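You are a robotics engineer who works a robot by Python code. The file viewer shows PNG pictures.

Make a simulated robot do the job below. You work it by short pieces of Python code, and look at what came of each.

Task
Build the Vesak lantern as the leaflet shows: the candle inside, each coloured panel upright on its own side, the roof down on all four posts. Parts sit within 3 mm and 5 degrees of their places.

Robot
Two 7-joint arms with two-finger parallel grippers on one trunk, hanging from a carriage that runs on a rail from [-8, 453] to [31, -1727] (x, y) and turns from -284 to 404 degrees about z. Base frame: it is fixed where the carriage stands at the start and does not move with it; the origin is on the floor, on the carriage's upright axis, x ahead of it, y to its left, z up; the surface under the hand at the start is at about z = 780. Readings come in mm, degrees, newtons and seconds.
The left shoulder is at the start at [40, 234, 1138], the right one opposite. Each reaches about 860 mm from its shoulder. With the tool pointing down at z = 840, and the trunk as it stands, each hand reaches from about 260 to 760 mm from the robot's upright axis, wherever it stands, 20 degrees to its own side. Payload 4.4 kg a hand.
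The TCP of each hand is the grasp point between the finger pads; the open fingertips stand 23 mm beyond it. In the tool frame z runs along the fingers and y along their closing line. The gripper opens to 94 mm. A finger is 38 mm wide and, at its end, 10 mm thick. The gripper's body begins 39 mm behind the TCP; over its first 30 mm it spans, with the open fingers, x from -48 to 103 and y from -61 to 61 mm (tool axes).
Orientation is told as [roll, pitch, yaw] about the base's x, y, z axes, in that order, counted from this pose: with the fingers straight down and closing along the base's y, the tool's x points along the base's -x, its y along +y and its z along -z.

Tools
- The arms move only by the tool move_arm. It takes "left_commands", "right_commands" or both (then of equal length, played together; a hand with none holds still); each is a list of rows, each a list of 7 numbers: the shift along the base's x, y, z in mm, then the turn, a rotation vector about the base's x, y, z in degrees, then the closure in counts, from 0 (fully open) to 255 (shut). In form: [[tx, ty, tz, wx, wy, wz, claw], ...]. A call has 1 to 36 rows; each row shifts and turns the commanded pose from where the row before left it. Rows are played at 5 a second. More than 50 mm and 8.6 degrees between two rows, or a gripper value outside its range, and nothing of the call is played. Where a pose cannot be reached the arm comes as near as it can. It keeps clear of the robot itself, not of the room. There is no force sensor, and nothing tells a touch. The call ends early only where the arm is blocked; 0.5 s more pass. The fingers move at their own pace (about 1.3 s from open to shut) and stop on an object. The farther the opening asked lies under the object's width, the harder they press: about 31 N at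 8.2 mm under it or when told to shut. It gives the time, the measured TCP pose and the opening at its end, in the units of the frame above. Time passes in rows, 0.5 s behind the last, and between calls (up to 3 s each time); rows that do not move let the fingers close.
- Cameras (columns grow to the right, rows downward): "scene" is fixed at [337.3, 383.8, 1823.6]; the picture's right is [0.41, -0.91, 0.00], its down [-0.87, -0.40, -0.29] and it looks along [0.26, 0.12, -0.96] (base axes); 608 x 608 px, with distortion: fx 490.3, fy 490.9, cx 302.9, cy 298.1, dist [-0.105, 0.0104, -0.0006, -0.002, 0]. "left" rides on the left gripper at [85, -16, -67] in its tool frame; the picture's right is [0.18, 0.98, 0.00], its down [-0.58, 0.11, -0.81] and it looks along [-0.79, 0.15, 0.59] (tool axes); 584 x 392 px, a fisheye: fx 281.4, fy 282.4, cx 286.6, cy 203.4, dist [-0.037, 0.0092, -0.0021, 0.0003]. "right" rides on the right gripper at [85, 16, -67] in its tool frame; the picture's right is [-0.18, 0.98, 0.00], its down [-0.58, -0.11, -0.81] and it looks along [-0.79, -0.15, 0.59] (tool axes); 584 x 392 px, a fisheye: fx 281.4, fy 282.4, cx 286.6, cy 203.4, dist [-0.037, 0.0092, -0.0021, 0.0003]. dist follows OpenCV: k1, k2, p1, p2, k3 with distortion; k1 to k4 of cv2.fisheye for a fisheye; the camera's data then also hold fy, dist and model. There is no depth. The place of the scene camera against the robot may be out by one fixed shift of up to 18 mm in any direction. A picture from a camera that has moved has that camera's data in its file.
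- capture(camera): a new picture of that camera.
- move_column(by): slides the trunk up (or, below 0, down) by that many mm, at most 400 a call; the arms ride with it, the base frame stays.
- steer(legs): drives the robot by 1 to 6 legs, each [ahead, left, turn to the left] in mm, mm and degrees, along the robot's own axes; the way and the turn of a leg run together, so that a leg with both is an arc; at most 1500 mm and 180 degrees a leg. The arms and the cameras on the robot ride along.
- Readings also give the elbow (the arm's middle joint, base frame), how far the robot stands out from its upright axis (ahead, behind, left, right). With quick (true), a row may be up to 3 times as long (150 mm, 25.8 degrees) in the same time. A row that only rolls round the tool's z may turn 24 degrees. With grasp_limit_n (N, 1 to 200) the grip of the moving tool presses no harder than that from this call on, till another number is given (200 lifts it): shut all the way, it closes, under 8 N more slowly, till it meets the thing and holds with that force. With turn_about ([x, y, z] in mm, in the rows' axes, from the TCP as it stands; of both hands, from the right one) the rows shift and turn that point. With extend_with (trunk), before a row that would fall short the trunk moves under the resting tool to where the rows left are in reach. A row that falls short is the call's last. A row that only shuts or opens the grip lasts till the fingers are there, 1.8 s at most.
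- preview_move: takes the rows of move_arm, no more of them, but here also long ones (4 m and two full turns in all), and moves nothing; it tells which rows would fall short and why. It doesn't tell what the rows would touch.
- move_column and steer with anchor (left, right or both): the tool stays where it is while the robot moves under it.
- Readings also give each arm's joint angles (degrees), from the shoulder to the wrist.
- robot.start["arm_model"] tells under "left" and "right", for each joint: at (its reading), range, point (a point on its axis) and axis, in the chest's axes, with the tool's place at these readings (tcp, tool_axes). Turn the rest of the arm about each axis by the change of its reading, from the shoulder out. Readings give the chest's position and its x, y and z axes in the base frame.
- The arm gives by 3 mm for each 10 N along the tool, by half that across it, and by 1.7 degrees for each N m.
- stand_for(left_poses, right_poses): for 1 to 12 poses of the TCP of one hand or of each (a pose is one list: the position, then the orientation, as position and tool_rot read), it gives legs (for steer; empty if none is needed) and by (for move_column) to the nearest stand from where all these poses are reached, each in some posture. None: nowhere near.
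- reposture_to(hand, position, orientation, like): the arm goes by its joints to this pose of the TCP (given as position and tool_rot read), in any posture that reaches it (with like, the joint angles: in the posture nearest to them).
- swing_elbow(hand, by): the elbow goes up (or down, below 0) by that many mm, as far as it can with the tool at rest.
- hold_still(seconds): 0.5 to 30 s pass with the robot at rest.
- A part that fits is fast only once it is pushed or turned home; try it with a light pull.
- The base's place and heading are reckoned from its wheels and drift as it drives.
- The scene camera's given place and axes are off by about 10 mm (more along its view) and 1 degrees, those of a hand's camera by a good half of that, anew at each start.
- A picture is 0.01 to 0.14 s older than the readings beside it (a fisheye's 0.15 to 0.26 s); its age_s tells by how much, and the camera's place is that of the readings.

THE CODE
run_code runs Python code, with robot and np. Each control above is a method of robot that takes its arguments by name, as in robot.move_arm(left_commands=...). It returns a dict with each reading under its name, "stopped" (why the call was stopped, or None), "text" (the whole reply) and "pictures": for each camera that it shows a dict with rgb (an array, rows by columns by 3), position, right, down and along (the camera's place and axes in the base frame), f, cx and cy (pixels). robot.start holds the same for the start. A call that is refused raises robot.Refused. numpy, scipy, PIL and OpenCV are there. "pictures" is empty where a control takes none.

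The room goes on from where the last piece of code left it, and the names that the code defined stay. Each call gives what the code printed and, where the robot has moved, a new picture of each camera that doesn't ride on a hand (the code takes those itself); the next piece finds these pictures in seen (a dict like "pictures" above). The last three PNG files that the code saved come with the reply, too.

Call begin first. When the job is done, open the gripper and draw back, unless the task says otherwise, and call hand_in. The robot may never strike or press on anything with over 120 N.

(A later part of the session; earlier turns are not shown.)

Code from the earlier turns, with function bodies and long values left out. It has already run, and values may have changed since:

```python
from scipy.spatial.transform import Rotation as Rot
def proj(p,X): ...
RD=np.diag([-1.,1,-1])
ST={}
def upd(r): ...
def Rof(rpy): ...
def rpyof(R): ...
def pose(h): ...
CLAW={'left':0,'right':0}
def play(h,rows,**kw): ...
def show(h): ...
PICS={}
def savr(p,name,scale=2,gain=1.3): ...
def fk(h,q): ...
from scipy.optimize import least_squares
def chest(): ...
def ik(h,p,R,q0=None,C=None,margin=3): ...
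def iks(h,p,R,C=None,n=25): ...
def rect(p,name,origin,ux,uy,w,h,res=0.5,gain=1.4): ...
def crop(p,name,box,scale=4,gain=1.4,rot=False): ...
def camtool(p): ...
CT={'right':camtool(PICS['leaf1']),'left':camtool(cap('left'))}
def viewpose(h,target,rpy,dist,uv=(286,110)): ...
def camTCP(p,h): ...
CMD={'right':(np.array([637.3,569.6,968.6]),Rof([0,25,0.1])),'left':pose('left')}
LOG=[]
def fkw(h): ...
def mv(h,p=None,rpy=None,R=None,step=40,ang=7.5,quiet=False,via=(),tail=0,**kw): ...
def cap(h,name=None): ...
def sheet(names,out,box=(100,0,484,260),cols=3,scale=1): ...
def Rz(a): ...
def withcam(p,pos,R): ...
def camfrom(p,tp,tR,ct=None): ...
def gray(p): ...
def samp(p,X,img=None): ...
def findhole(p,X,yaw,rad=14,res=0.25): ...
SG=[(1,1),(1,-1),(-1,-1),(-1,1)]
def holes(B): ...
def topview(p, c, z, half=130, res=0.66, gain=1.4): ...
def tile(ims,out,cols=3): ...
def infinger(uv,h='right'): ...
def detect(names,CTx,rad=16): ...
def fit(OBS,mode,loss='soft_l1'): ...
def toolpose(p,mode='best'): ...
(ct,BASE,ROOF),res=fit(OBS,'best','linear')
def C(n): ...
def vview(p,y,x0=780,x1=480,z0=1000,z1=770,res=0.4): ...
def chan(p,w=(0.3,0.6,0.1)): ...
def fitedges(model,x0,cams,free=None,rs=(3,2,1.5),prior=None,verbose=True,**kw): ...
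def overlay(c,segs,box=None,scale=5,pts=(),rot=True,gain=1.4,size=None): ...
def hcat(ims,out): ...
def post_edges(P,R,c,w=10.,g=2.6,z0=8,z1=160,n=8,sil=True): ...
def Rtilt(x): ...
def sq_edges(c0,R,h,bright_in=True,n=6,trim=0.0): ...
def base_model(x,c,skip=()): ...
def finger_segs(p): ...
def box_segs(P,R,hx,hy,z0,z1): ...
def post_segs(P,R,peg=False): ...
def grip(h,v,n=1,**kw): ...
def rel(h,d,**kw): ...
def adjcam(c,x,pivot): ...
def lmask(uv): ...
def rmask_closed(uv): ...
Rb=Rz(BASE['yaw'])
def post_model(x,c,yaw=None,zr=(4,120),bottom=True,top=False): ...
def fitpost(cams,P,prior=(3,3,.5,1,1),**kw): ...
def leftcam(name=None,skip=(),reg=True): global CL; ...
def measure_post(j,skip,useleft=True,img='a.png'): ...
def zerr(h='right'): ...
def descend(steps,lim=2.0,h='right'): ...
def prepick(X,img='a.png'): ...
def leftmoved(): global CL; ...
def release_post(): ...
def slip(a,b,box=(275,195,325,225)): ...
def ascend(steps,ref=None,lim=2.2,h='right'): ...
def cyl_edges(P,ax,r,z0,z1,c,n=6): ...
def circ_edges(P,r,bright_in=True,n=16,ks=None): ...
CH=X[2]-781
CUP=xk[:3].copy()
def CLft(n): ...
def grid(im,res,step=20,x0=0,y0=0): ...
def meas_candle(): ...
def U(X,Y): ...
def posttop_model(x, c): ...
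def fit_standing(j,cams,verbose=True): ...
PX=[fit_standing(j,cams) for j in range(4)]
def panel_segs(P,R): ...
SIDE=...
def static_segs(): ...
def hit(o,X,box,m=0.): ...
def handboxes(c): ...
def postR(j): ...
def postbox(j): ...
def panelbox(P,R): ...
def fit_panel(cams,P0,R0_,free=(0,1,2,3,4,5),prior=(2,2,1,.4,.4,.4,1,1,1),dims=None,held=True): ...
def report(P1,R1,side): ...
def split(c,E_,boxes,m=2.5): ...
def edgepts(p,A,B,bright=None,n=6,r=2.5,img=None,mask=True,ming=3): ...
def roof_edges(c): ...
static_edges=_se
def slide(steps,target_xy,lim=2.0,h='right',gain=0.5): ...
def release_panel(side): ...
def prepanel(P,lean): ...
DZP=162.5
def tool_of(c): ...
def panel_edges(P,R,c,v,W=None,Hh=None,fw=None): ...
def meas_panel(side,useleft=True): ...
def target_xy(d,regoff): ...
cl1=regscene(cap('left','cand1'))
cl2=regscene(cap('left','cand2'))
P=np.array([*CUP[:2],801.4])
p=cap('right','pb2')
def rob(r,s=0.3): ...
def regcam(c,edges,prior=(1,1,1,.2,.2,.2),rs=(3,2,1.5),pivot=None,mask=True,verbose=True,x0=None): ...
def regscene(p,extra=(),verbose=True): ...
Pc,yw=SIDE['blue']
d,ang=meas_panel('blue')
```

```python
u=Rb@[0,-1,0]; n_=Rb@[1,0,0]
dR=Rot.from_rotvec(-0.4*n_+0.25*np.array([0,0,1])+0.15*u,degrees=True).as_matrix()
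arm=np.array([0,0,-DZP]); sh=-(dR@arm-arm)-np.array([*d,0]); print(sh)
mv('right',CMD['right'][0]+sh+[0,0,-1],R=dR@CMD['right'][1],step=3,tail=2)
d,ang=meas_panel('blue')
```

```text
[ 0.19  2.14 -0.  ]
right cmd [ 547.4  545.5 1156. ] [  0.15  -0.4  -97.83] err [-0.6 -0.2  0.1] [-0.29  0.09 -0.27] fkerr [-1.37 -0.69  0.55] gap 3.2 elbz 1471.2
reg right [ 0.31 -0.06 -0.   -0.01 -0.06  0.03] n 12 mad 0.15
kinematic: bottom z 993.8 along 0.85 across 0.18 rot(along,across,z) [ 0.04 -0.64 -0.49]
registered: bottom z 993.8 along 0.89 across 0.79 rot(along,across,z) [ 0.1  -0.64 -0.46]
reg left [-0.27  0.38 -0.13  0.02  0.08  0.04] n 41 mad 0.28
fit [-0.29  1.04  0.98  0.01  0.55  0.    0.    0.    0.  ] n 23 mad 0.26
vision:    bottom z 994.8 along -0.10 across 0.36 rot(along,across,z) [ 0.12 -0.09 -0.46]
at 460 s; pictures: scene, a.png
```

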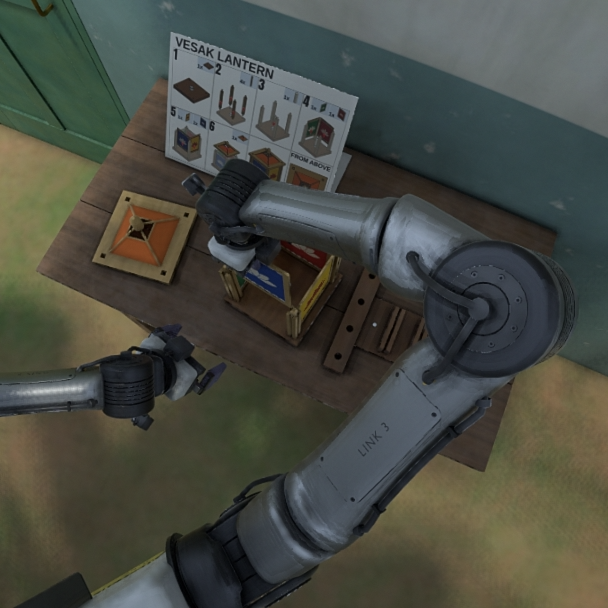

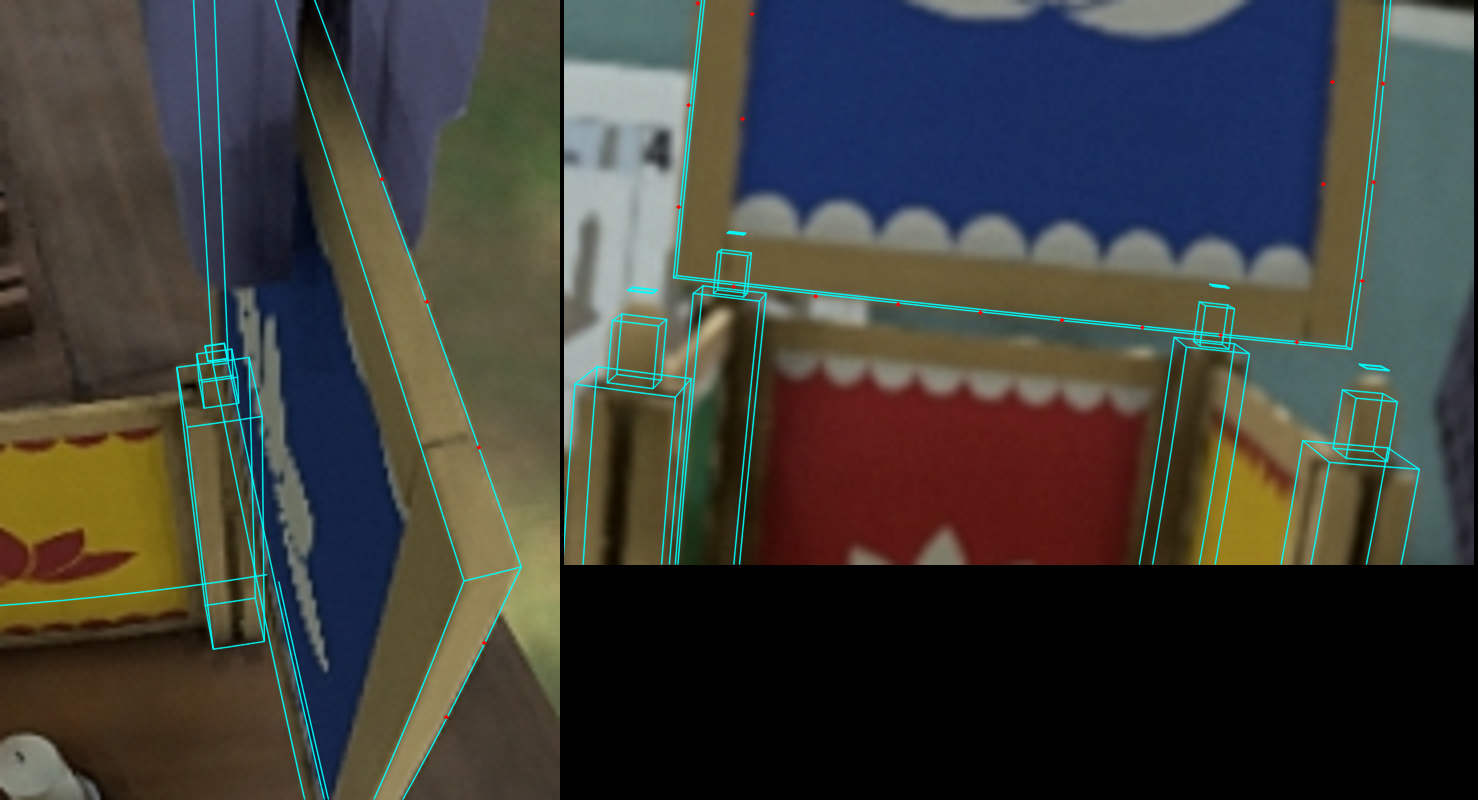

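```python
mv('right',CMD['right'][0]+[-0.3,0,-1],R=Rz(0.15)@CMD['right'][1],quiet=True)
descend([5,5,5],lim=1.8)
d,ang=meas_panel('blue')
```

```text
start [ 547.1  545.5 1155. ] [-1.54 -0.25  0.31] [-0.88 -0.22  0.68]
z 1150.0 mean [ 0.75 -0.19 -0.1 ] fk [ 0.12 -0.28 -0.84] gap 3.2
z 1145.0 mean [ 1.23 -0.12  0.16] fk [0.07 0.09 0.22] gap 3.2
z 1140.0 mean [ 0.87 -0.19 -0.97] fk [ 1.01  0.1  -0.15] gap 3.2
reg right [ 0.53 -0.09 -0.   -0.01 -0.09  0.05] n 10 mad 0.25
kinematic: bottom z 976.8 along 1.03 across 0.23 rot(along,across,z) [ 0.04 -0.61 -0.04]
registered: bottom z 976.8 along 1.07 across 1.21 rot(along,across,z) [ 0.12 -0.61  0.01]
reg left [-0.12  0.25 -0.2   0.02  0.1   0.03] n 41 mad 0.29
fit [-0.08  1.79  1.13  0.01  0.82  0.    0.    0.    0.  ] n 18 mad 0.14
vision:    bottom z 977.9 along -0.69 across 0.89 rot(along,across,z) [0.14 0.21 0.01]
at 462 s; pictures: scene, a.png
```

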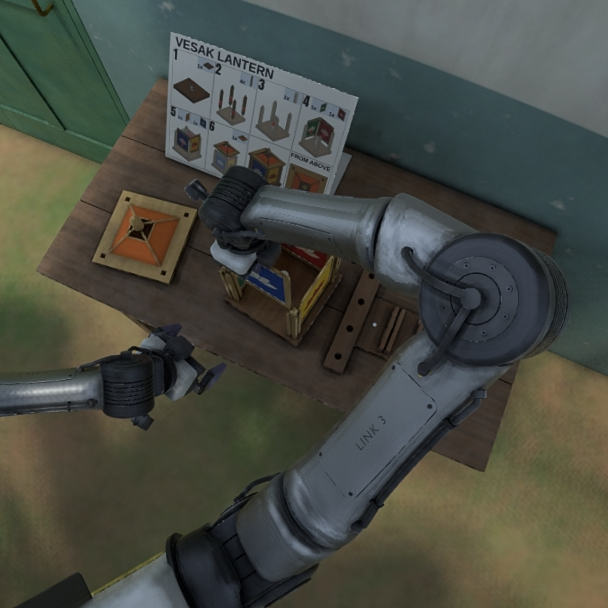

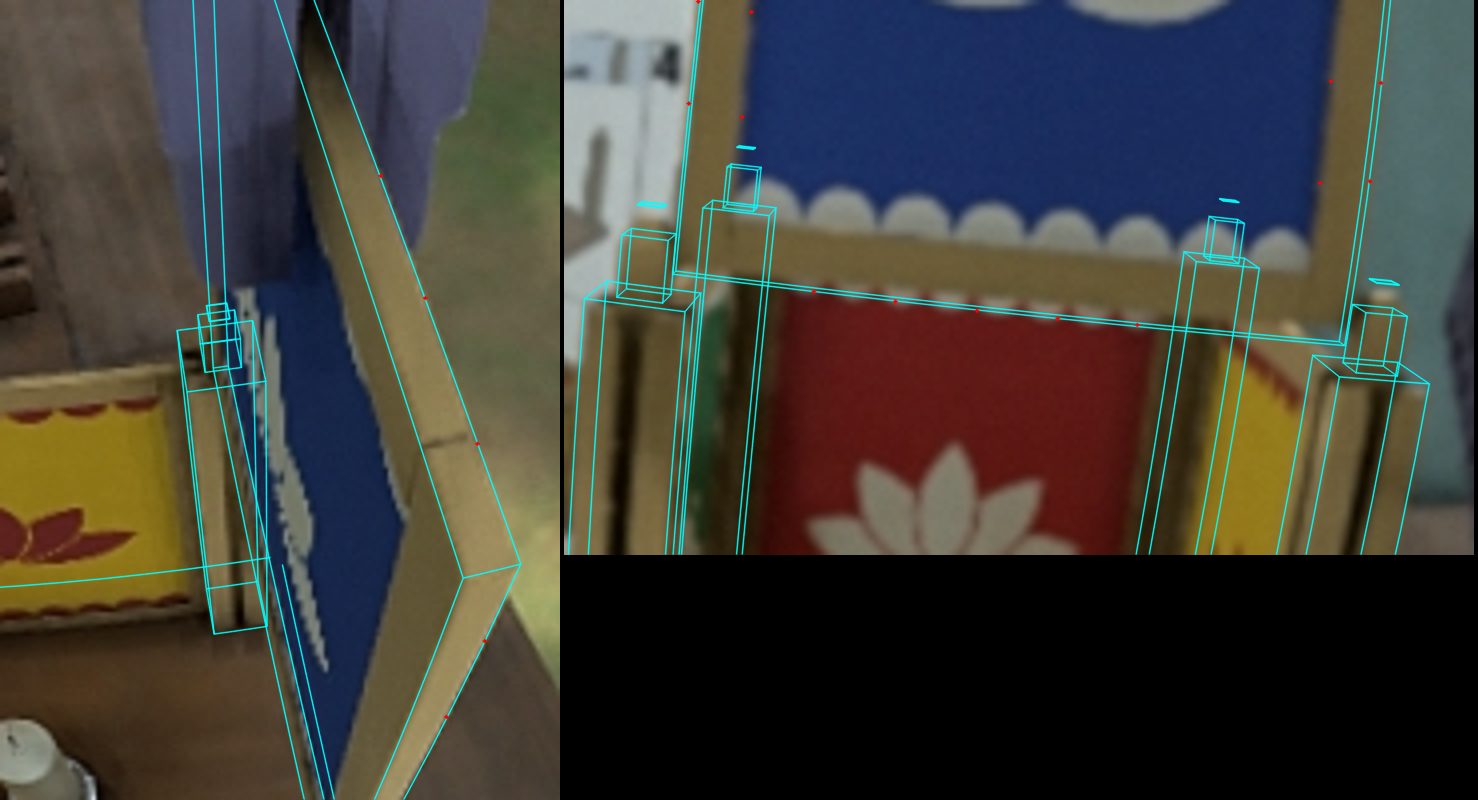

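```python
TXY=target_xy(d*np.array([1,0.6]),(0.5,0)); print(TXY,SIDE['blue'][0])
rel('right',[-0.7,-0.2,0],quiet=True)
ok=slide([4,4,4,4,6,8,10],TXY,gain=0.35)
if ok: ok=slide([12]*10+[5,4,3,2,2,2,2,2],TXY+[0.2,0.0],lim=2.3,gain=0.35)
cap('right','pb5')
hcat([np.array(crop(PICS[n],None,(190,0,350,260),3,1.4,True)) for n in ['pb2','pb5']]+[np.array(crop(cap('left'),None,(150,0,400,260),3,1.4,True))],'a.png')
```

```text
[545.66 544.61] [546.91 544.56 801.38]
z 1135.6 xy err [-0.37  0.28] zerr -0.34 give -0.66 gap 3.2
z 1131.3 xy err [-0.98  0.6 ] zerr -0.47 give -0.46 gap 3.2
z 1128.0 xy err [0.99 0.89] zerr 0.16 give 0.32 gap 3.2
z 1123.2 xy err [0.98 0.08] zerr -0.26 give -0.05 gap 3.2
z 1118.4 xy err [ 0.11 -0.27] zerr 0.82 give 1.00 gap 3.2
z 1110.5 xy err [-0.61 -0.34] zerr 0.60 give 0.79 gap 3.2
z 1100.2 xy err [-0.88  0.2 ] zerr 0.31 give 0.14 gap 3.2
z 1086.8 xy err [-0.64 -0.03] zerr -0.94 give -1.25 gap 3.2
z 1076.0 xy err [-0.07  0.48] zerr 0.32 give 0.64 gap 3.2
z 1064.2 xy err [0.68 0.85] zerr 0.55 give 0.65 gap 3.2
z 1052.1 xy err [-0.96  0.2 ] zerr 0.01 give 0.03 gap 3.2
z 1039.0 xy err [ 0.48 -0.21] zerr -0.88 give -1.18 gap 3.2
z 1027.4 xy err [1.   0.39] zerr -0.29 give -0.18 gap 3.2
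z 1015.3 xy err [ 0.95 -0.17] zerr -0.67 give -0.28 gap 3.2
z 1003.7 xy err [ 0.19 -1.15] zerr -0.54 give 0.07 gap 3.2
z 991.6 xy err [-1.03 -0.03] zerr -0.46 give 0.04 gap 3.2
z 980.2 xy err [-0.34  0.98] zerr 0.21 give 0.77 gap 3.2
z 974.4 xy err [0.53 0.14] zerr -0.34 give -0.08 gap 3.2
z 970.5 xy err [0.05 0.3 ] zerr -0.35 give -0.16 gap 3.2
z 967.1 xy err [0.97 0.41] zerr -0.57 give -0.41 gap 3.2
z 965.3 xy err [-0.11 -0.57] zerr -0.52 give -0.10 gap 3.2
z 963.8 xy err [0.27 0.17] zerr -0.20 give 0.28 gap 3.2
z 963.0 xy err [ 0.8  -0.62] zerr 1.11 give 1.54 gap 3.2
z 963.1 xy err [ 0.01 -0.58] zerr 3.30 give 3.73 gap 3.2
resistance
at 485 s; pictures: scene, a.png
```

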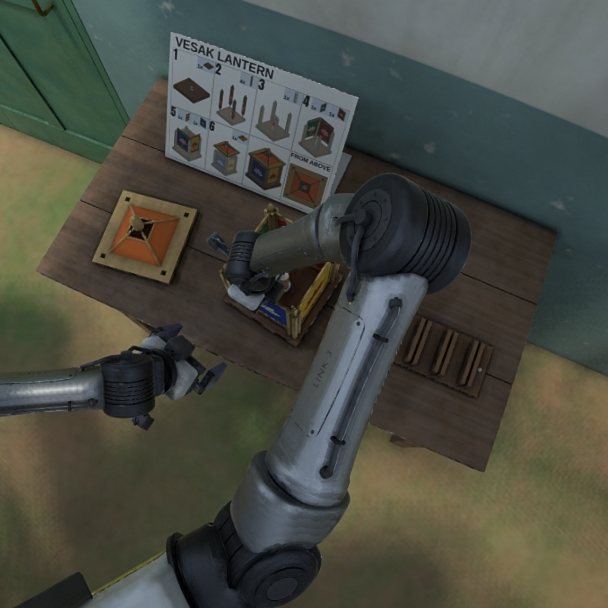

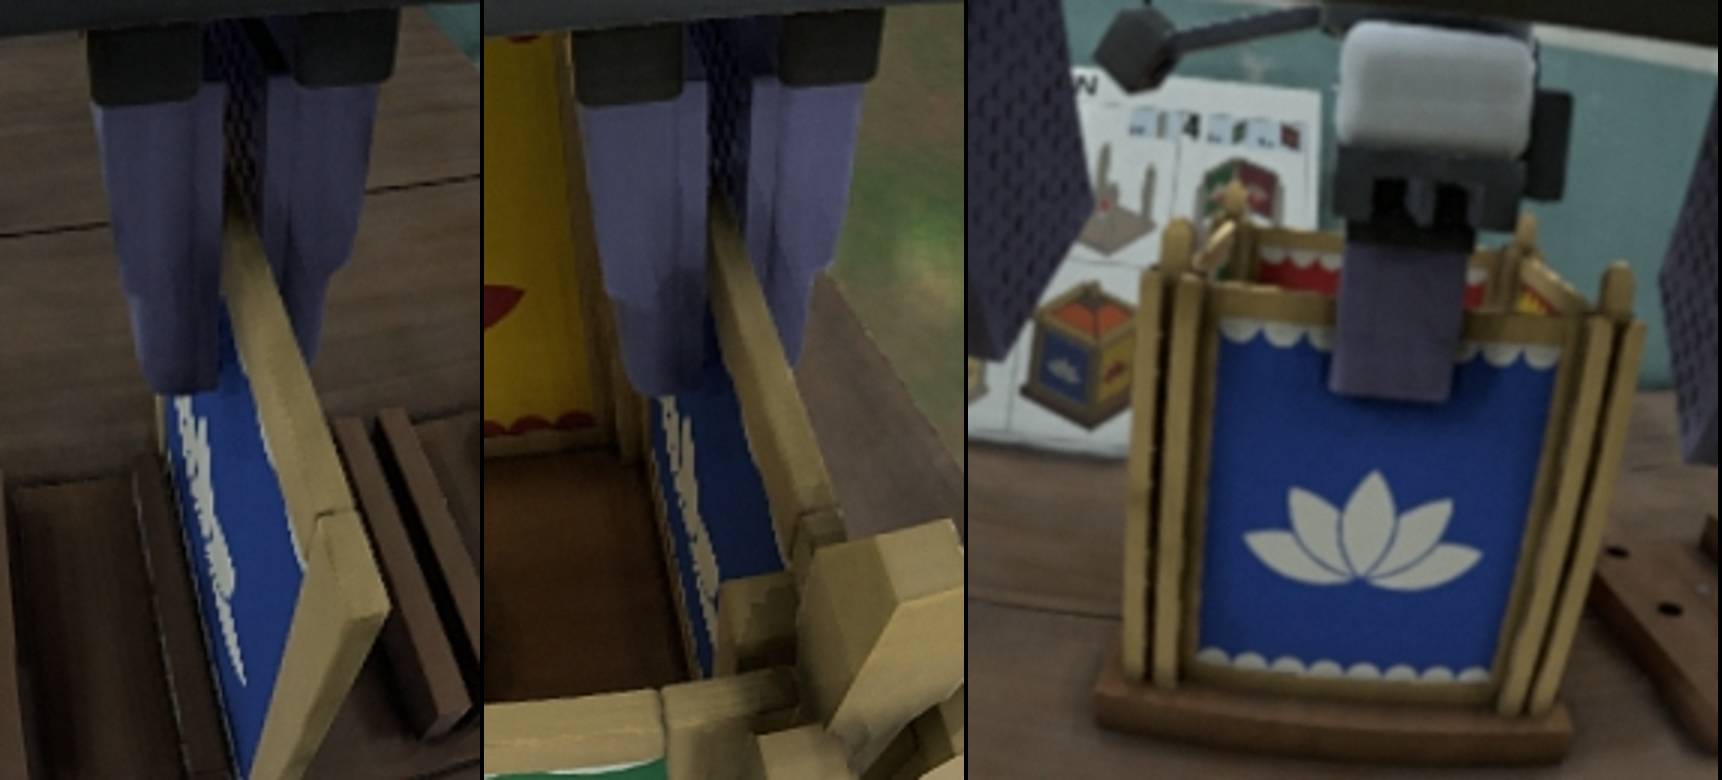

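```python
release_panel('blue')
mv('left',[330,620,1000],[0,-30,-15],quiet=True)
mv('right',[580,620,1090],[0,0,-90],quiet=True); show('right')
r=upd(robot.swing_elbow(hand='right',by=-150)); show('right')
r=upd(robot.move_column(by=-90,anchor='both')); print(r['text'])
print(pose('right')[0]-CMD['right'][0],pose('left')[0]-CMD['left'][0])
```

```text
gap 31.2 err [ 0.28  0.34 -0.7 ] fkerr [ 0.02  0.94 -0.71]
right [ 579.7  618.6 1091.4] [ -0.3  -0.1 -90. ] gap 31.2 q [-35.3 133.6  13.9 108.9 -60.5  54.7  -5.4] elb [ 527.9  351.  1427.4]
right [ 578.9  620.4 1089.3] [ -0.3  -0.1 -90.1] gap 31.2 q [-63.5 112.7  60.1 109.  -82.   82.    4.5] elb [ 574.2  296.5 1292.5]
t: 494.5
left_position: [329.5, 618.6, 998.5]
left_tool_rot: [-0.2, -30.1, -15.0]
left_finger_gap: 94.1
left_joint angles: [103.4, -2.2, -101.3, 114.6, 72.5, -53.6, 54.8]
left_elbow: [59.9, 890.0, 1226.4]
right_position: [579.8, 618.8, 1091.4]
right_tool_rot: [-0.3, -0.1, -90.0]
right_finger_gap: 31.2
right_joint angles: [-56.6, 113.5, 65.3, 106.4, -75.7, 92.6, 3.5]
right_elbow: [568.9, 293.0, 1230.3]
trunk travel left (down, up): [-282.0, 488.0]
robot x, y, heading: [-7.1, 450.3, 55.8]
stands out: [580.0, 94.0, 294.0, 643.0]
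chest position: [-8.7, 448.3, 1145.2]
chest axes: [[0.5585, 0.8295, 0.0], [-0.8295, 0.5585, 0.0], [0.0, 0.0, 1.0]]
[-0.2 -1.2  1.4] [-0.5 -1.4 -1.5]
at 494 s; pictures: scene
```

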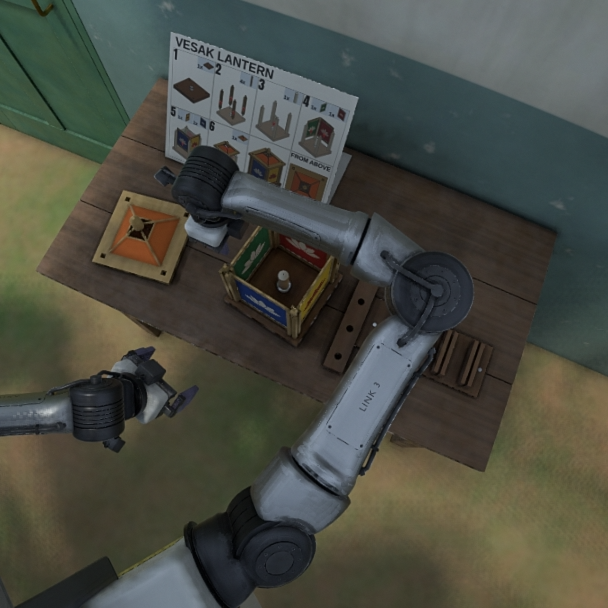

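```python
mv('right',[600,560,1130],[0,0,-90]); show('right')
qa=np.array(ST['right_joint angles']); qb,e,el=ik('right',[600,560,1130],Rof([0,0,-90]),q0=[115,78,-110,108,-80,85,3]); print(qb,e,el)
cp,cR=chest()
for t in np.linspace(0,1,7):
    a,b,pts=fk('right',qa+(qb-qa)*t); print(round(t,2),cR@a+cp,rpyof(cR@b),cR@pts[3]+cp)
```

```text
right cmd [ 600.  560. 1130.] [  0.   0. -90.] err [-0.4  1.8 -0.9] [-0.2  0.1 -0. ] fkerr [-1.28 -0.41 -1.1 ] gap 31.2 elbz 1232.3
right [ 599.6  561.8 1129.1] [ -0.1  -0.2 -90. ] gap 31.2 q [-43.3 106.9  58.1 107.3 -74.   99.2  -2.2] elb [ 556.4  245.  1232.3]
[ 124.     74.64 -106.19  107.06  -76.59  103.34   -1.21] 5.791664658191453e-05 [ 562.98  245.64 1209.8 ]
0.0 [ 598.72  559.59 1128.9 ] [ -0.14  -0.24 -89.94] [ 557.    241.39 1231.76]
0.17 [ 625.92  498.75 1132.01] [ -0.24   0.81 -98.59] [ 537.67  189.11 1225.46]
0.33 [ 635.17  466.19 1111.94] [  -4.26    2.83 -103.29] [ 528.68  160.73 1193.08]
0.5 [ 630.88  473.04 1087.73] [  -8.75    4.52 -102.95] [ 533.69  163.73 1158.04]
0.67 [ 618.39  507.38 1079.54] [-10.31   5.15 -98.51] [ 548.26  191.31 1143.33]
0.83 [ 604.93  544.12 1094.84] [ -7.22   3.74 -92.84] [ 561.96  225.63 1161.57]
1.0 [ 600.03  560.   1129.99] [  0.   0. -90.] [ 562.98  245.64 1209.8 ]
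at 495 s; pictures: scene
```

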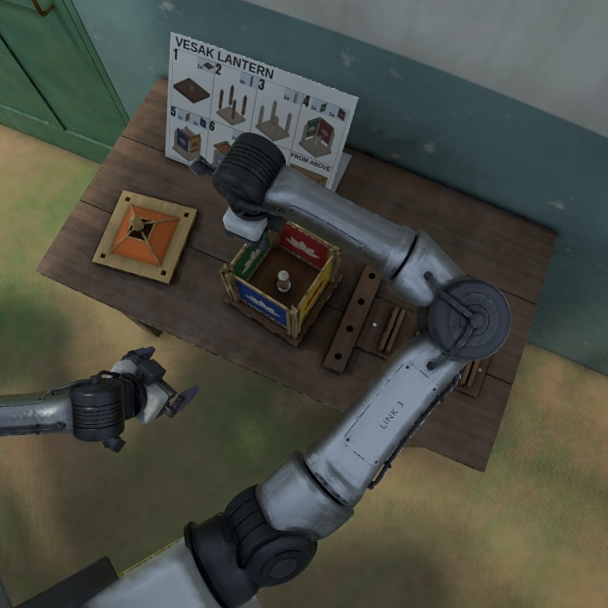

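```python
r=upd(robot.reposture_to(hand='right',position=[600,560,1135],orientation=[0,0,-90],like=[float(v) for v in qb])); print(r['stopped']); show('right')
CMD['right']=(np.array([600,560,1135.]),Rof([0,0,-90])); print(zerr())
CLAW['right']=0
mv('right',[590,760,1050],[0,0,-60],tail=1); show('right')
mv('right',[560,850,1010],[0,0,0],tail=2); show('right'); cap('right','r0')
mv('right',[590,880,1010],[0,8,-40],tail=2); show('right'); cap('right','r1')
mv('right',[601,880,1000],[0,0,-81],tail=2); show('right'); cap('right','r2')
mv('left',[380,800,900],[0,-28,5],tail=2); cap('left','r3')
tile([np.array(crop(PICS[n],None,(90,0,494,260),2,1.3,True)) for n in['r0','r1','r2','r3']],'a.png',2)
```

```text
None
right [ 599.8  559.3 1134.8] [ -0.1   0.1 -89.8] gap 31.2 q [ 119.9   75.  -100.4  107.   -76.9  105.3   -1.1] elb [ 565.   248.4 1201.6]
(array([-0.26, -0.76, -0.7 ]), array([-0.42, -1.69, -0.86]))
right cmd [ 590.  760. 1050.] [  0.   0. -60.] err [-0.3 -0.6 -1.3] [-0.41  0.11 -0.  ] fkerr [-0.09  0.01 -0.98] gap 93.8 elbz 1208.5
right [ 589.7  759.4 1048.7] [ -0.3  -0.3 -60. ] gap 93.8 q [ 105.1   47.  -103.3   84.   -79.4   89.2  -28.3] elb [ 566.5  435.8 1208.5]
right cmd [ 560.  850. 1010.] [0. 0. 0.] err [-0.5 -1.9 -1.5] [0.  0.2 0. ] fkerr [ 0.54 -1.76 -0.48] gap 93.8 elbz 1185.5
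right [ 559.5  848.1 1008.5] [0.  0.2 0. ] gap 93.8 q [ 97.4  33.5 -99.3  70.2 -82.2  87.3 -88. ] elb [ 541.2  519.6 1185.5]
right cmd [ 590.  880. 1010.] [  0.   8. -40.] err [-0.9  0.4 -0.2] [-0.12 -0.29 -0.21] fkerr [-0.68 -0.46  0.59] gap 93.8 elbz 1175.4
right [ 589.1  880.4 1009.8] [  0.1   7.7 -40.2] gap 93.8 q [ 96.2  29.  -98.8  55.  -75.7  84.3 -58.7] elb [ 527.8  547.1 1175.4]
right cmd [ 601.  880. 1000.] [  0.   0. -81.] err [-1.2 -1.6  0.8] [-0.05 -0.31 -0.3 ] fkerr [-0.2  -1.85  0.47] gap 93.8 elbz 1181.9
right [ 599.8  878.4 1000.8] [  0.3  -0.1 -81.3] gap 93.8 q [  97.2   26.2 -103.7   52.1  -78.8   85.8  -17.9] elb [ 516.8  563.3 1181.9]
left cmd [380. 800. 900.] [ -0. -28.   5.] err [-1.3 -0.6 -2.2] [-0.08 -0.11 -0.15] fkerr [-0.92 -2.01 -2.78] gap 94.1 elbz 1154.5
at 511 s; pictures: scene, a.png
```

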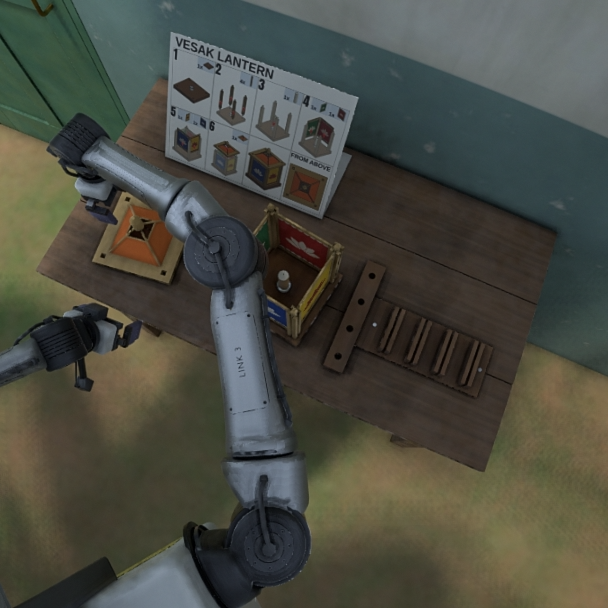

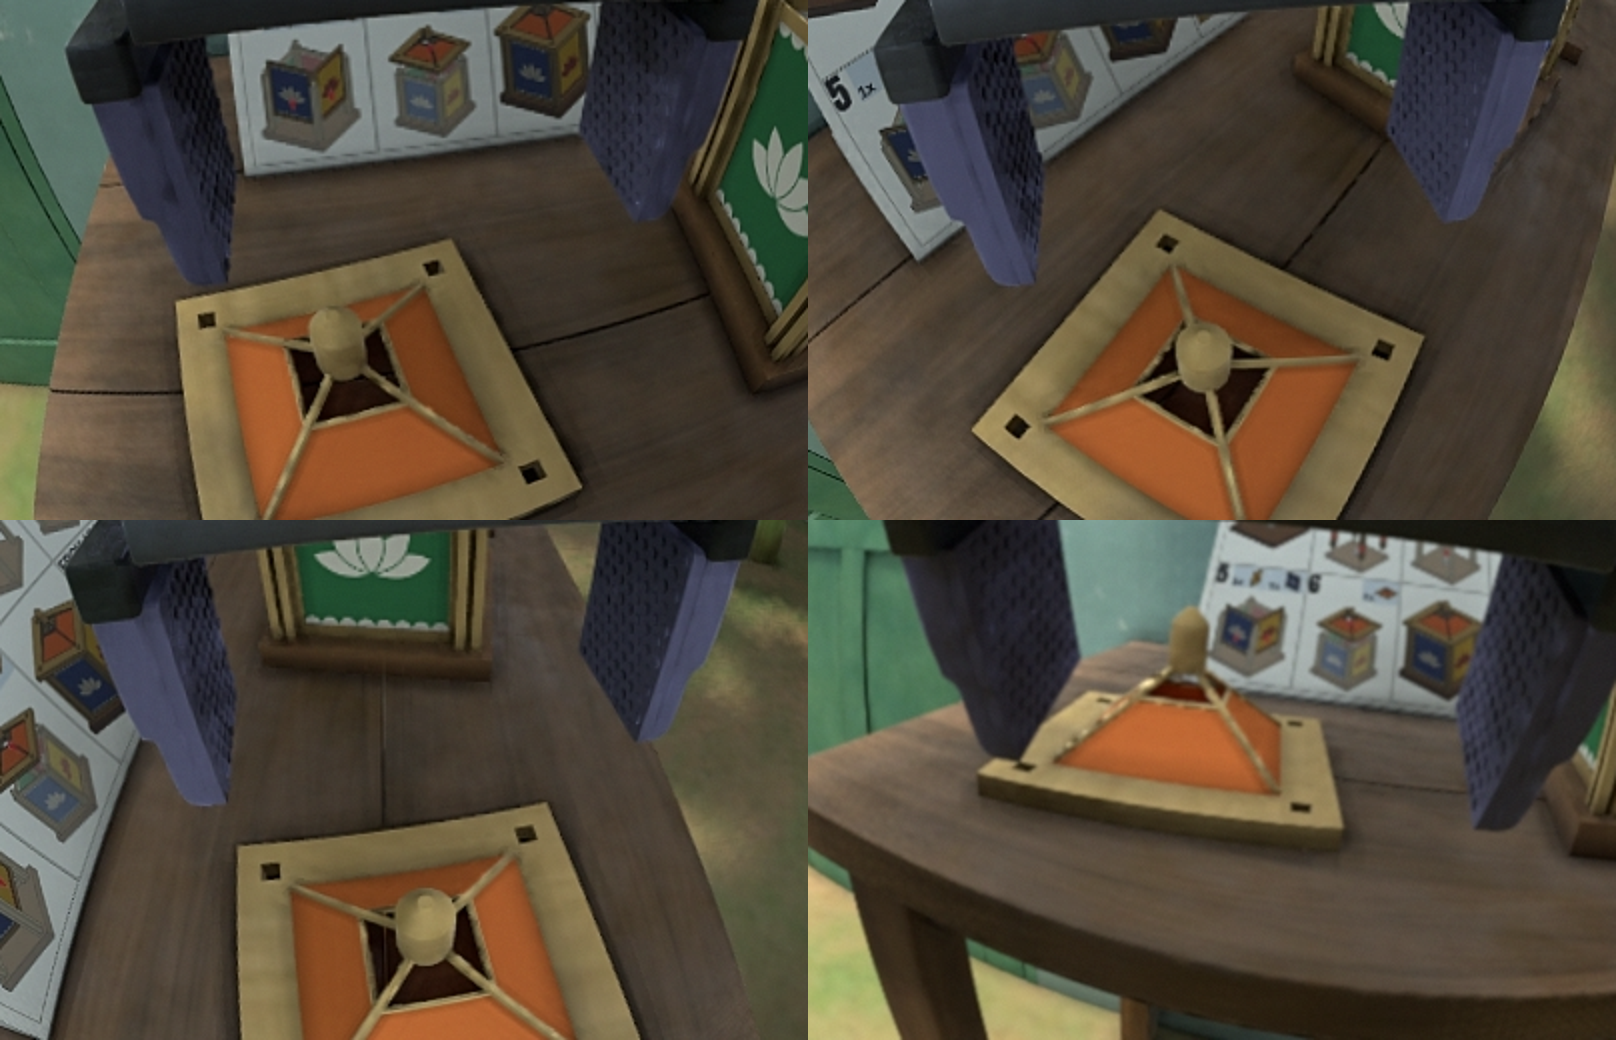

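```python
EE=np.array([l[3]-l[1] for l in LOG if l[0]=='right'][-4:]).mean(0); print(EE)
CMD['right']=(CMD['right'][0]+EE,CMD['right'][1])
for n in['r0','r1','r2']: PICS[n]['cmd']=(PICS[n]['cmd'][0]+EE,PICS[n]['cmd'][1])
def roof_model(x,R=None):
    c0=np.array(x[:3]);R=Rz(x[3]) if R is None else R; E_=sq_edges(c0,R,x[5],True,8,4)
    for a,b in SG: E_+=sq_edges(c0+R@[a*x[4],b*x[4],0],R,x[6],False,1,2)
    return E_
def roofboxes(P,R): return [(P,R,(-52,-52,1),(52,52,14)),(P,R,(-40,-40,14),(40,40,28)),(P,R,(-28,-28,28),(28,28,46)),(P,R,(-13,-13,46),(13,13,100))]
cams=[C(n) for n in['r0','r1','r2','c17','c18','c20']]; x0=[*ROOF['c'],ROOF['yaw'],74.6,94,5.4]
def keepidx(c,E_,boxes,m=1.5):
    K=[]
    for ei,e in enumerate(E_):
        for k in range(e[3]):
            if split(c,[(e[0]+(e[1]-e[0])*k/e[3],e[0]+(e[1]-e[0])*(k+1)/e[3],None,1)],boxes,m): K.append((ei,k))
    return K
def sub(E_,K): return [(E_[i][0]+(E_[i][1]-E_[i][0])*k/E_[i][3],E_[i][0]+(E_[i][1]-E_[i][0])*(k+1)/E_[i][3],E_[i][2],1) for i,k in K]
KK={id(c):keepidx(c,roof_model(x0),roofboxes(ROOF['c'],Rz(8.8))) for c in cams}
XR,M=fitedges(lambda x,c:sub(roof_model(x),KK[id(c)]),x0,cams,mask=False)
c=C('r3'); v=XR[:3]-c['position']; v[2]=0; v/=np.linalg.norm(v); t=np.cross(v,[0,0,1])
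im=rect(c,None,np.array([XR[0],XR[1],910])-t*60,t,[0,0,-1],120,130,0.15,1.5)
hcat([grid(im,0.15,10),overlay(cams[1],[e[:2] for e in roof_model(XR)],box=(170,0,430,170),scale=4)],'a.png')
```

```text
[-0.72 -0.93 -0.55]
fit [600.85 879.78 793.54   8.76  74.61  94.48   5.5 ] n 192 mad 0.25
at 511 s; pictures: a.png
```

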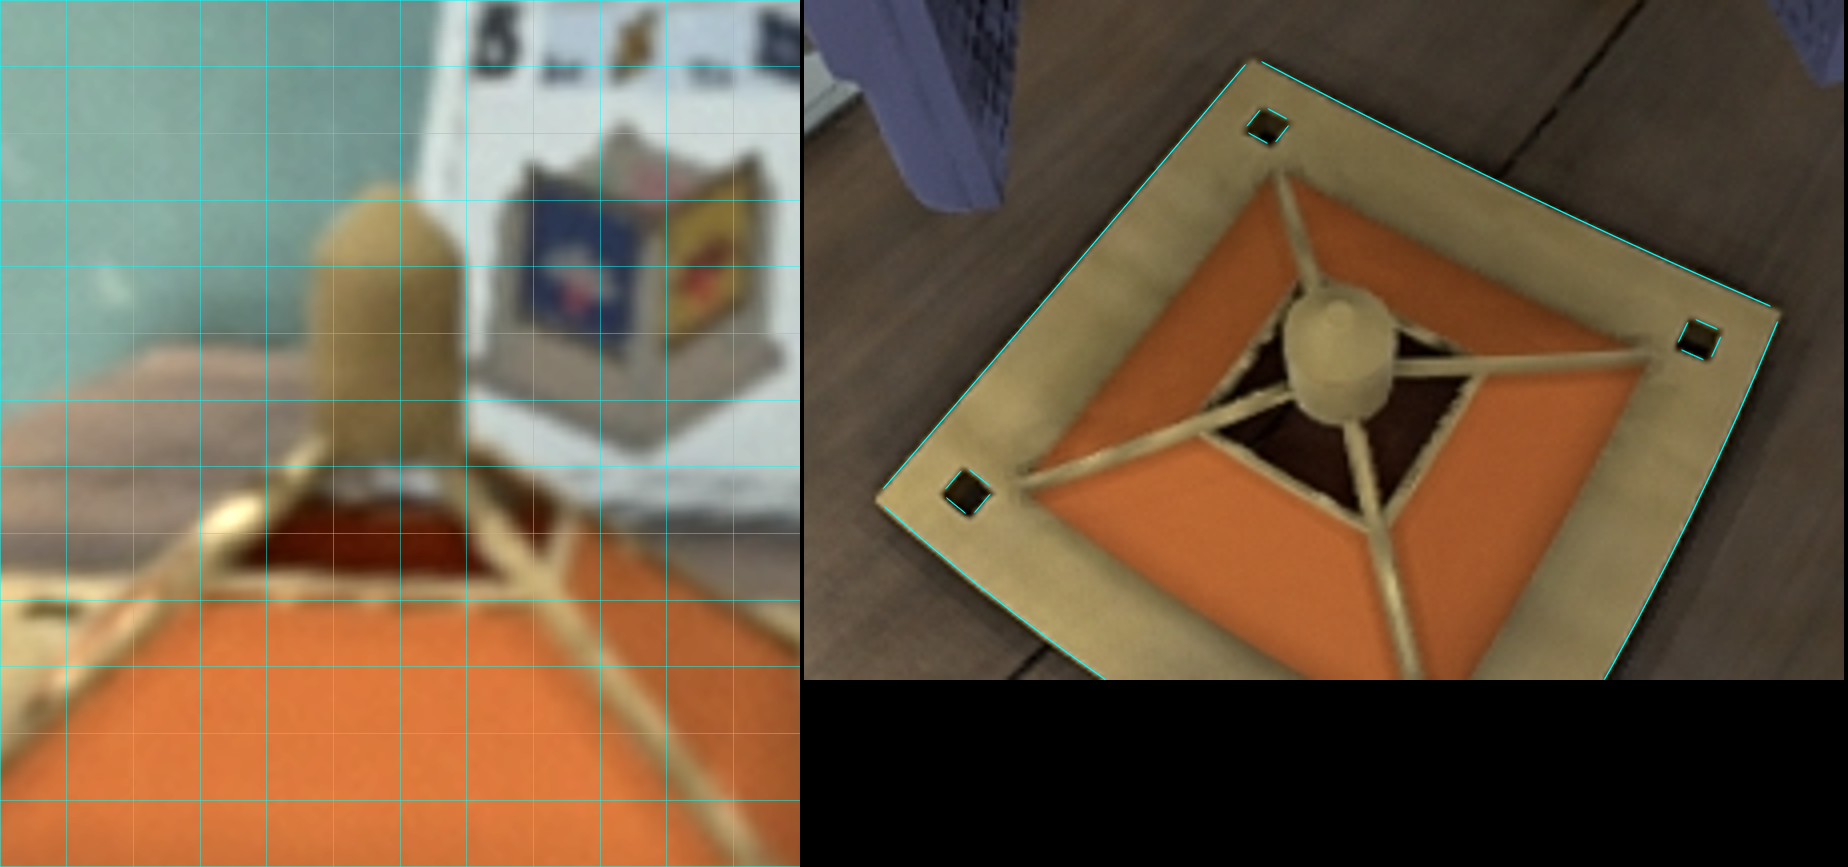

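```python
CLAW['right']=125
mv('right',[XR[0],XR[1],930],[0,0,XR[3]-90],step=25,tail=3); show('right')
mv('right',[XR[0],XR[1],872],step=12,tail=2); show('right')
def roofcheck(name):
    p=cap('right',name); c=C(p); K=keepidx(c,roof_model(XR),roofboxes(XR[:3],Rz(XR[3])))
    cr=regcam(c,sub(roof_model(XR),K),prior=(1,1,.6,.17,.17,.2),mask=False); tp,tR=tool_of(cr)
    print('tool reg',tp,rpyof(tR),'knob in tool',tR.T@(np.array([XR[0],XR[1],860])-tp))
    P=np.array([XR[0],XR[1],843.]); cr['_P']=P; pp=dict(p)
    hcat([overlay(cr,[e[:2] for e in roof_model(XR)+cyl_edges(P,[0,0,1],11.5,0,28,cr)+circ_edges(P+[0,0,28],11.5)],box=(100,0,480,260),scale=3)],'a.png'); return tp,tR
tp,tR=roofcheck('r4')
crop(cap('left'),'b.png',(150,60,400,260),3,1.3,True);
```

```text
right cmd [600.85 879.78 930.  ] [  0.     0.   -81.24] err [-0.65 -0.48 -0.1 ] [-0.07 -0.21  0.14] fkerr [-0.54 -0.66 -1.52] gap 48.1 elbz 1143.5
right [600.2 879.3 929.9] [  0.2  -0.1 -81.1] gap 48.1 q [  90.6   25.3 -104.4   50.4  -80.7   79.6  -18.6] elb [ 515.1  568.4 1143.5]
right cmd [600.85 879.78 872.  ] [  0.     0.   -81.24] err [-0.15 -0.38  0.8 ] [-0.07 -0.21  0.14] fkerr [-0.25 -0.78 -0.71] gap 48.1 elbz 1111.9
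right [600.7 879.4 872.8] [  0.2  -0.1 -81.1] gap 48.1 q [  85.4   23.6 -104.7   46.7  -81.8   75.2  -20.3] elb [ 508.2  574.  1111.9]
reg right [ 0.64  0.22  0.32 -0.05 -0.09 -0.  ] n 19 mad 0.03
tool reg [601.34 879.7  872.52] [  0.22  -0.18 -81.15] knob in tool [ 0.19 -0.52 12.51]
at 514 s; pictures: scene, a.png, b.png
```

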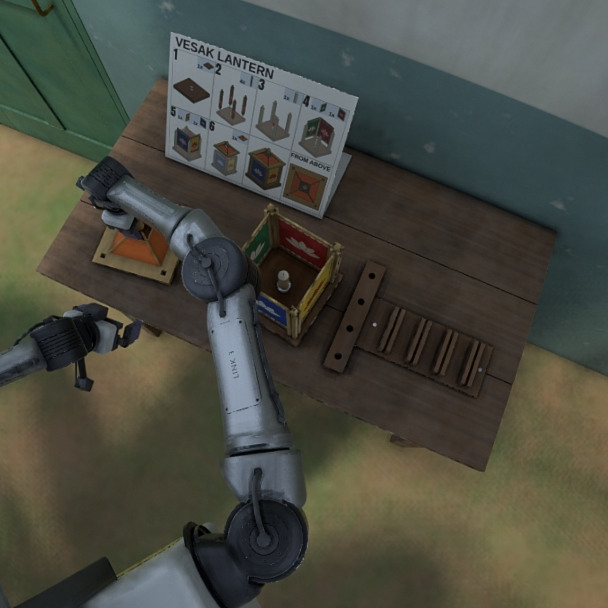

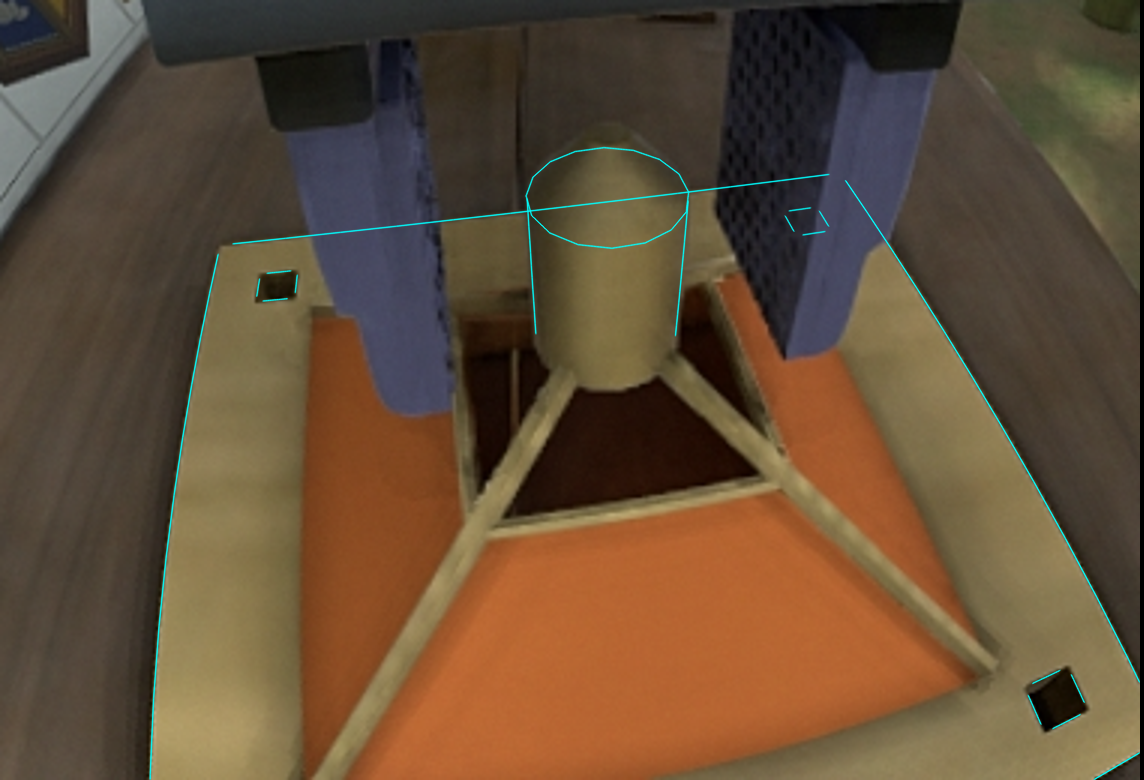

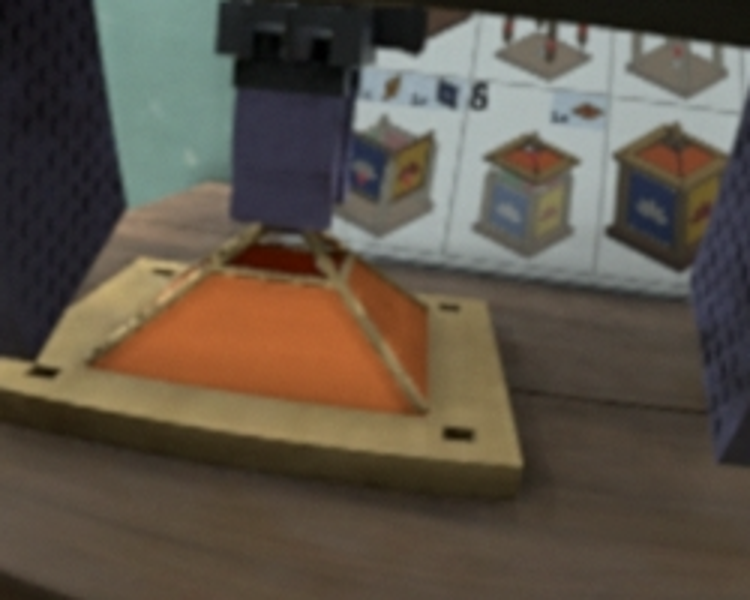

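```python
rel('right',[-1.1,-0.1,-1.2],quiet=True)
grip('right',255,4)
def roof_in_hand(name,P0=None,R0_=None):
    p=cap('right',name); t,Rt=CT['right']; c=withcam(p,RD@t,RD@Rt)   # hand frame = tool frame turned upright
    P0=np.array([0,0.6,-77.7]) if P0 is None else P0; R0_=np.eye(3) if R0_ is None else R0_
    mk=lambda x:roof_model([*(P0+x[:3]),0,XR[4],XR[5],XR[6]],R=Rtilt(x[3:6])@R0_)
    K=keepidx(c,mk(np.zeros(6)),roofboxes(P0,R0_))
    x,M=fitedges(lambda x,c:sub(mk(x),K),np.zeros(6),[c],prior=(2,1,1,1,1,2),rs=(4,2.5,1.5),mask=False)
    hcat([overlay(c,[e[:2] for e in mk(x)],box=(100,0,480,260),scale=3,pts=[m[3] for m in M])],'a.png')
    return P0+x[:3],Rtilt(x[3:6])@R0_
RH=roof_in_hand('r5')
ok=ascend([3,4,8],lim=3)
RH=roof_in_hand('r6'); print(RH[0],Rot.from_matrix(RH[1]).as_rotvec(degrees=True))
crop(cap('left'),'b.png',(150,60,400,260),3,1.3,True);
```

```text
gap 23.5 err [-0.45  0.22  0.3 ] fkerr [-0.2  -0.35  0.23]
fit [ 0.26 -0.39 -0.09 -0.36  0.22 -0.07] n 23 mad 0.04
z 873.8 mean [-0.59 -0.15 -1.19] fk [-0.69  0.04 -1.25] gap 23.5 
z 877.8 mean [ 0.23 -0.29 -0.33] fk [-0.52 -0.08 -0.52] gap 23.5 
z 885.8 mean [-0.28 -0.53 -0.13] fk [-0.67 -0.65  0.24] gap 23.5 
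fit [ 0.25 -0.37 -0.07 -0.36  0.2  -0.07] n 23 mad 0.04
[  0.25   0.23 -77.77] [-0.36  0.2  -0.07]
at 518 s; pictures: scene, a.png, b.png
```

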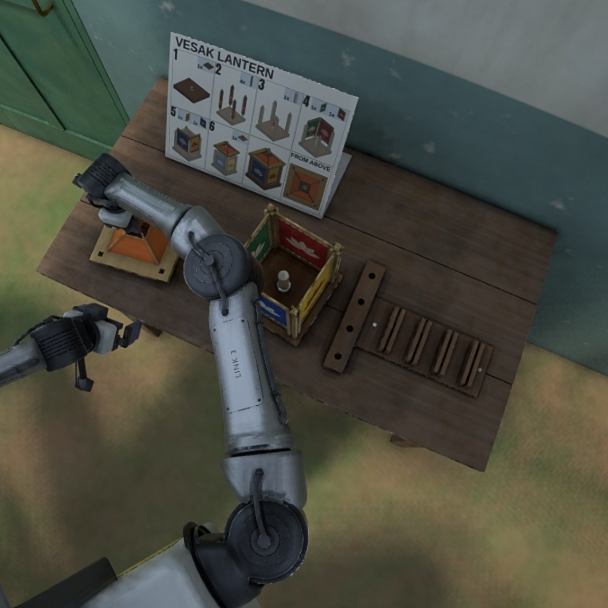

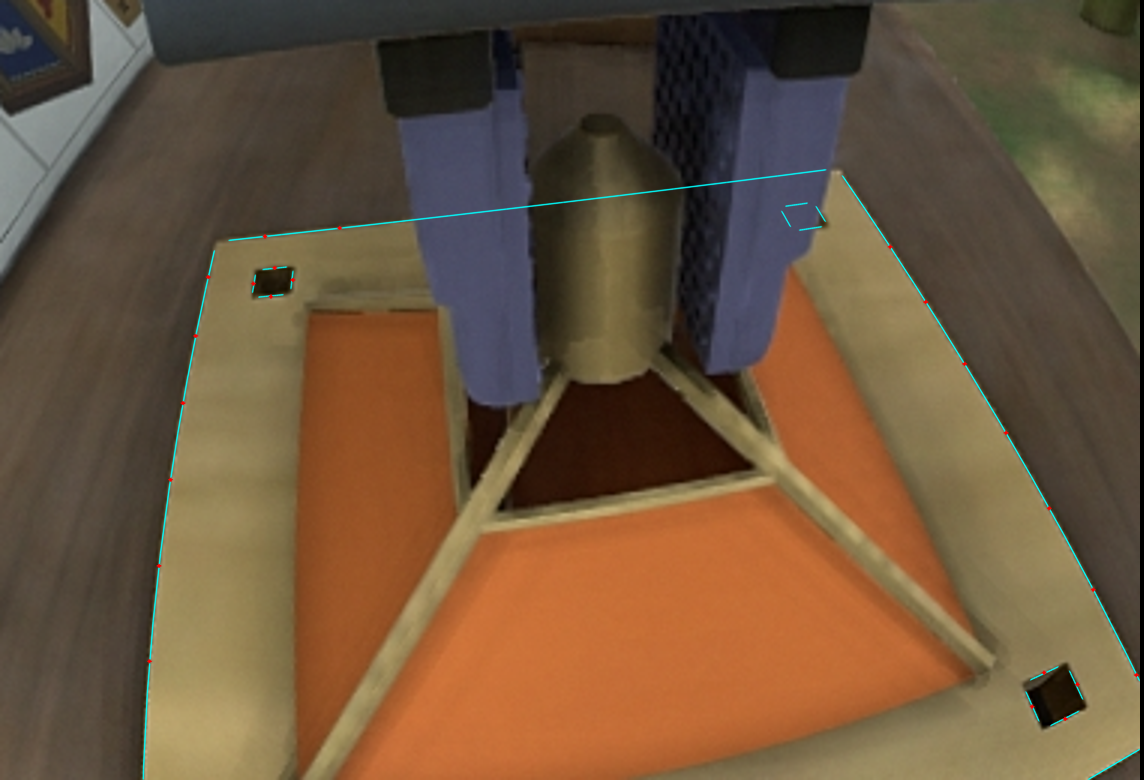

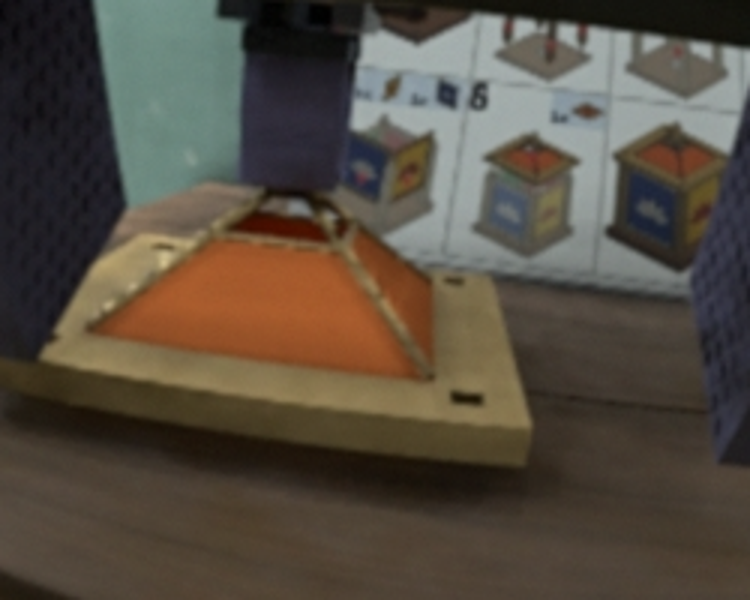

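```python
rel('right',[0,0,1118-CMD['right'][0][2]],step=25,quiet=True); show('right')
PINS=np.array([PX[j][:3]+postR(j)@[0,0,180] for j in range(4)]); print(PINS,PINS.mean(0))
Rt=Rz(-98.08)@RH[1].T   # hand-upright rotation that makes the roof level and square
Pt=np.array([*PINS.mean(0)[:2],1002+12.4])-Rt@RH[0]; print(Pt,rpyof(Rt@RD))
mv('right',[Pt[0],Pt[1],1118],R=Rt@RD,step=25,ang=3,quiet=True); show('right')
mv('right',Pt,step=10,tail=2)
RH2=roof_in_hand('r7',*RH)
mv('left',[400,720,930],[0,-35,-20],quiet=True)
mv('left',[455,735,965],[0,-42,-52],tail=2); cap('left','r8')
mv('left',[410,640,950],[0,-42,-25],quiet=True)
mv('left',[405,560,960],[0,-44,-12],tail=2); cap('left','r9')
def roofpose(p):
    tp,tR=toolpose(p); Ru=tR@RD; return tp+Ru@RH[0],Ru@RH[1]
def roof_segs(P,R): return box_segs(P,R,XR[5],XR[5],-12.4,0)+[e[:2] for a,b in SG for e in sq_edges(P+R@[a*74.6,b*74.6,-12.4],R,5.5)]
Pr,Rr=roofpose(PICS['r7']); print(Pr,Rot.from_matrix(Rr).as_euler('xyz',degrees=True))
tile([overlay(C(n),static_segs()+roof_segs(Pr,Rr),box=(170,0,410,260),scale=4) for n in['r8','r9']],'b.png',2)
```

```text
right [ 599.1  880.2 1117.6] [  0.2  -0.1 -81.3] gap 23.5 q [104.7  23.2 -99.8  45.1 -77.9  96.8 -21.3] elb [ 501.7  569.5 1234.3]
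[[705.26 596.83 981.38]
 [684.51 449.46 981.37]
 [537.39 470.09 981.38]
 [556.99 618.47 981.38]] [621.04 533.71 981.37]
[ 620.4   534.33 1092.17] [  0.36  -0.2  -98.01]
right [ 621.6  535.5 1117.1] [  0.3  -0.1 -98.1] gap 23.5 q [ 118.3   79.  -100.9  106.7  -80.3  104.7    2.6] elb [ 560.5  226.4 1189.3]
right cmd [ 620.4   534.33 1092.17] [  0.36  -0.2  -98.01] err [ 0.3   0.67 -0.77] [ 0.09 -0.06  0.01] fkerr [ 0.41  0.19 -0.27] gap 23.5 elbz 1184.7
fit [ 0.04  0.06 -0.01 -0.01 -0.   -0.01] n 23 mad 0.04
left cmd [455. 735. 965.] [  0. -42. -52.] err [-2.8 -2.2  0.1] [-0.25 -0.01  0.07] fkerr [-2.19 -2.62 -1.41] gap 94.1 elbz 1098.9
left cmd [405. 560. 960.] [  0. -44. -12.] err [ 0.7 -2.9 -1.3] [-0.18 -0.17  0.26] fkerr [ 0.58 -3.15 -1.56] gap 94.1 elbz 1136.2
[ 621.79  534.33 1013.43] [  0.03   0.12 -98.13]
at 531 s; pictures: scene, a.png, b.png
```

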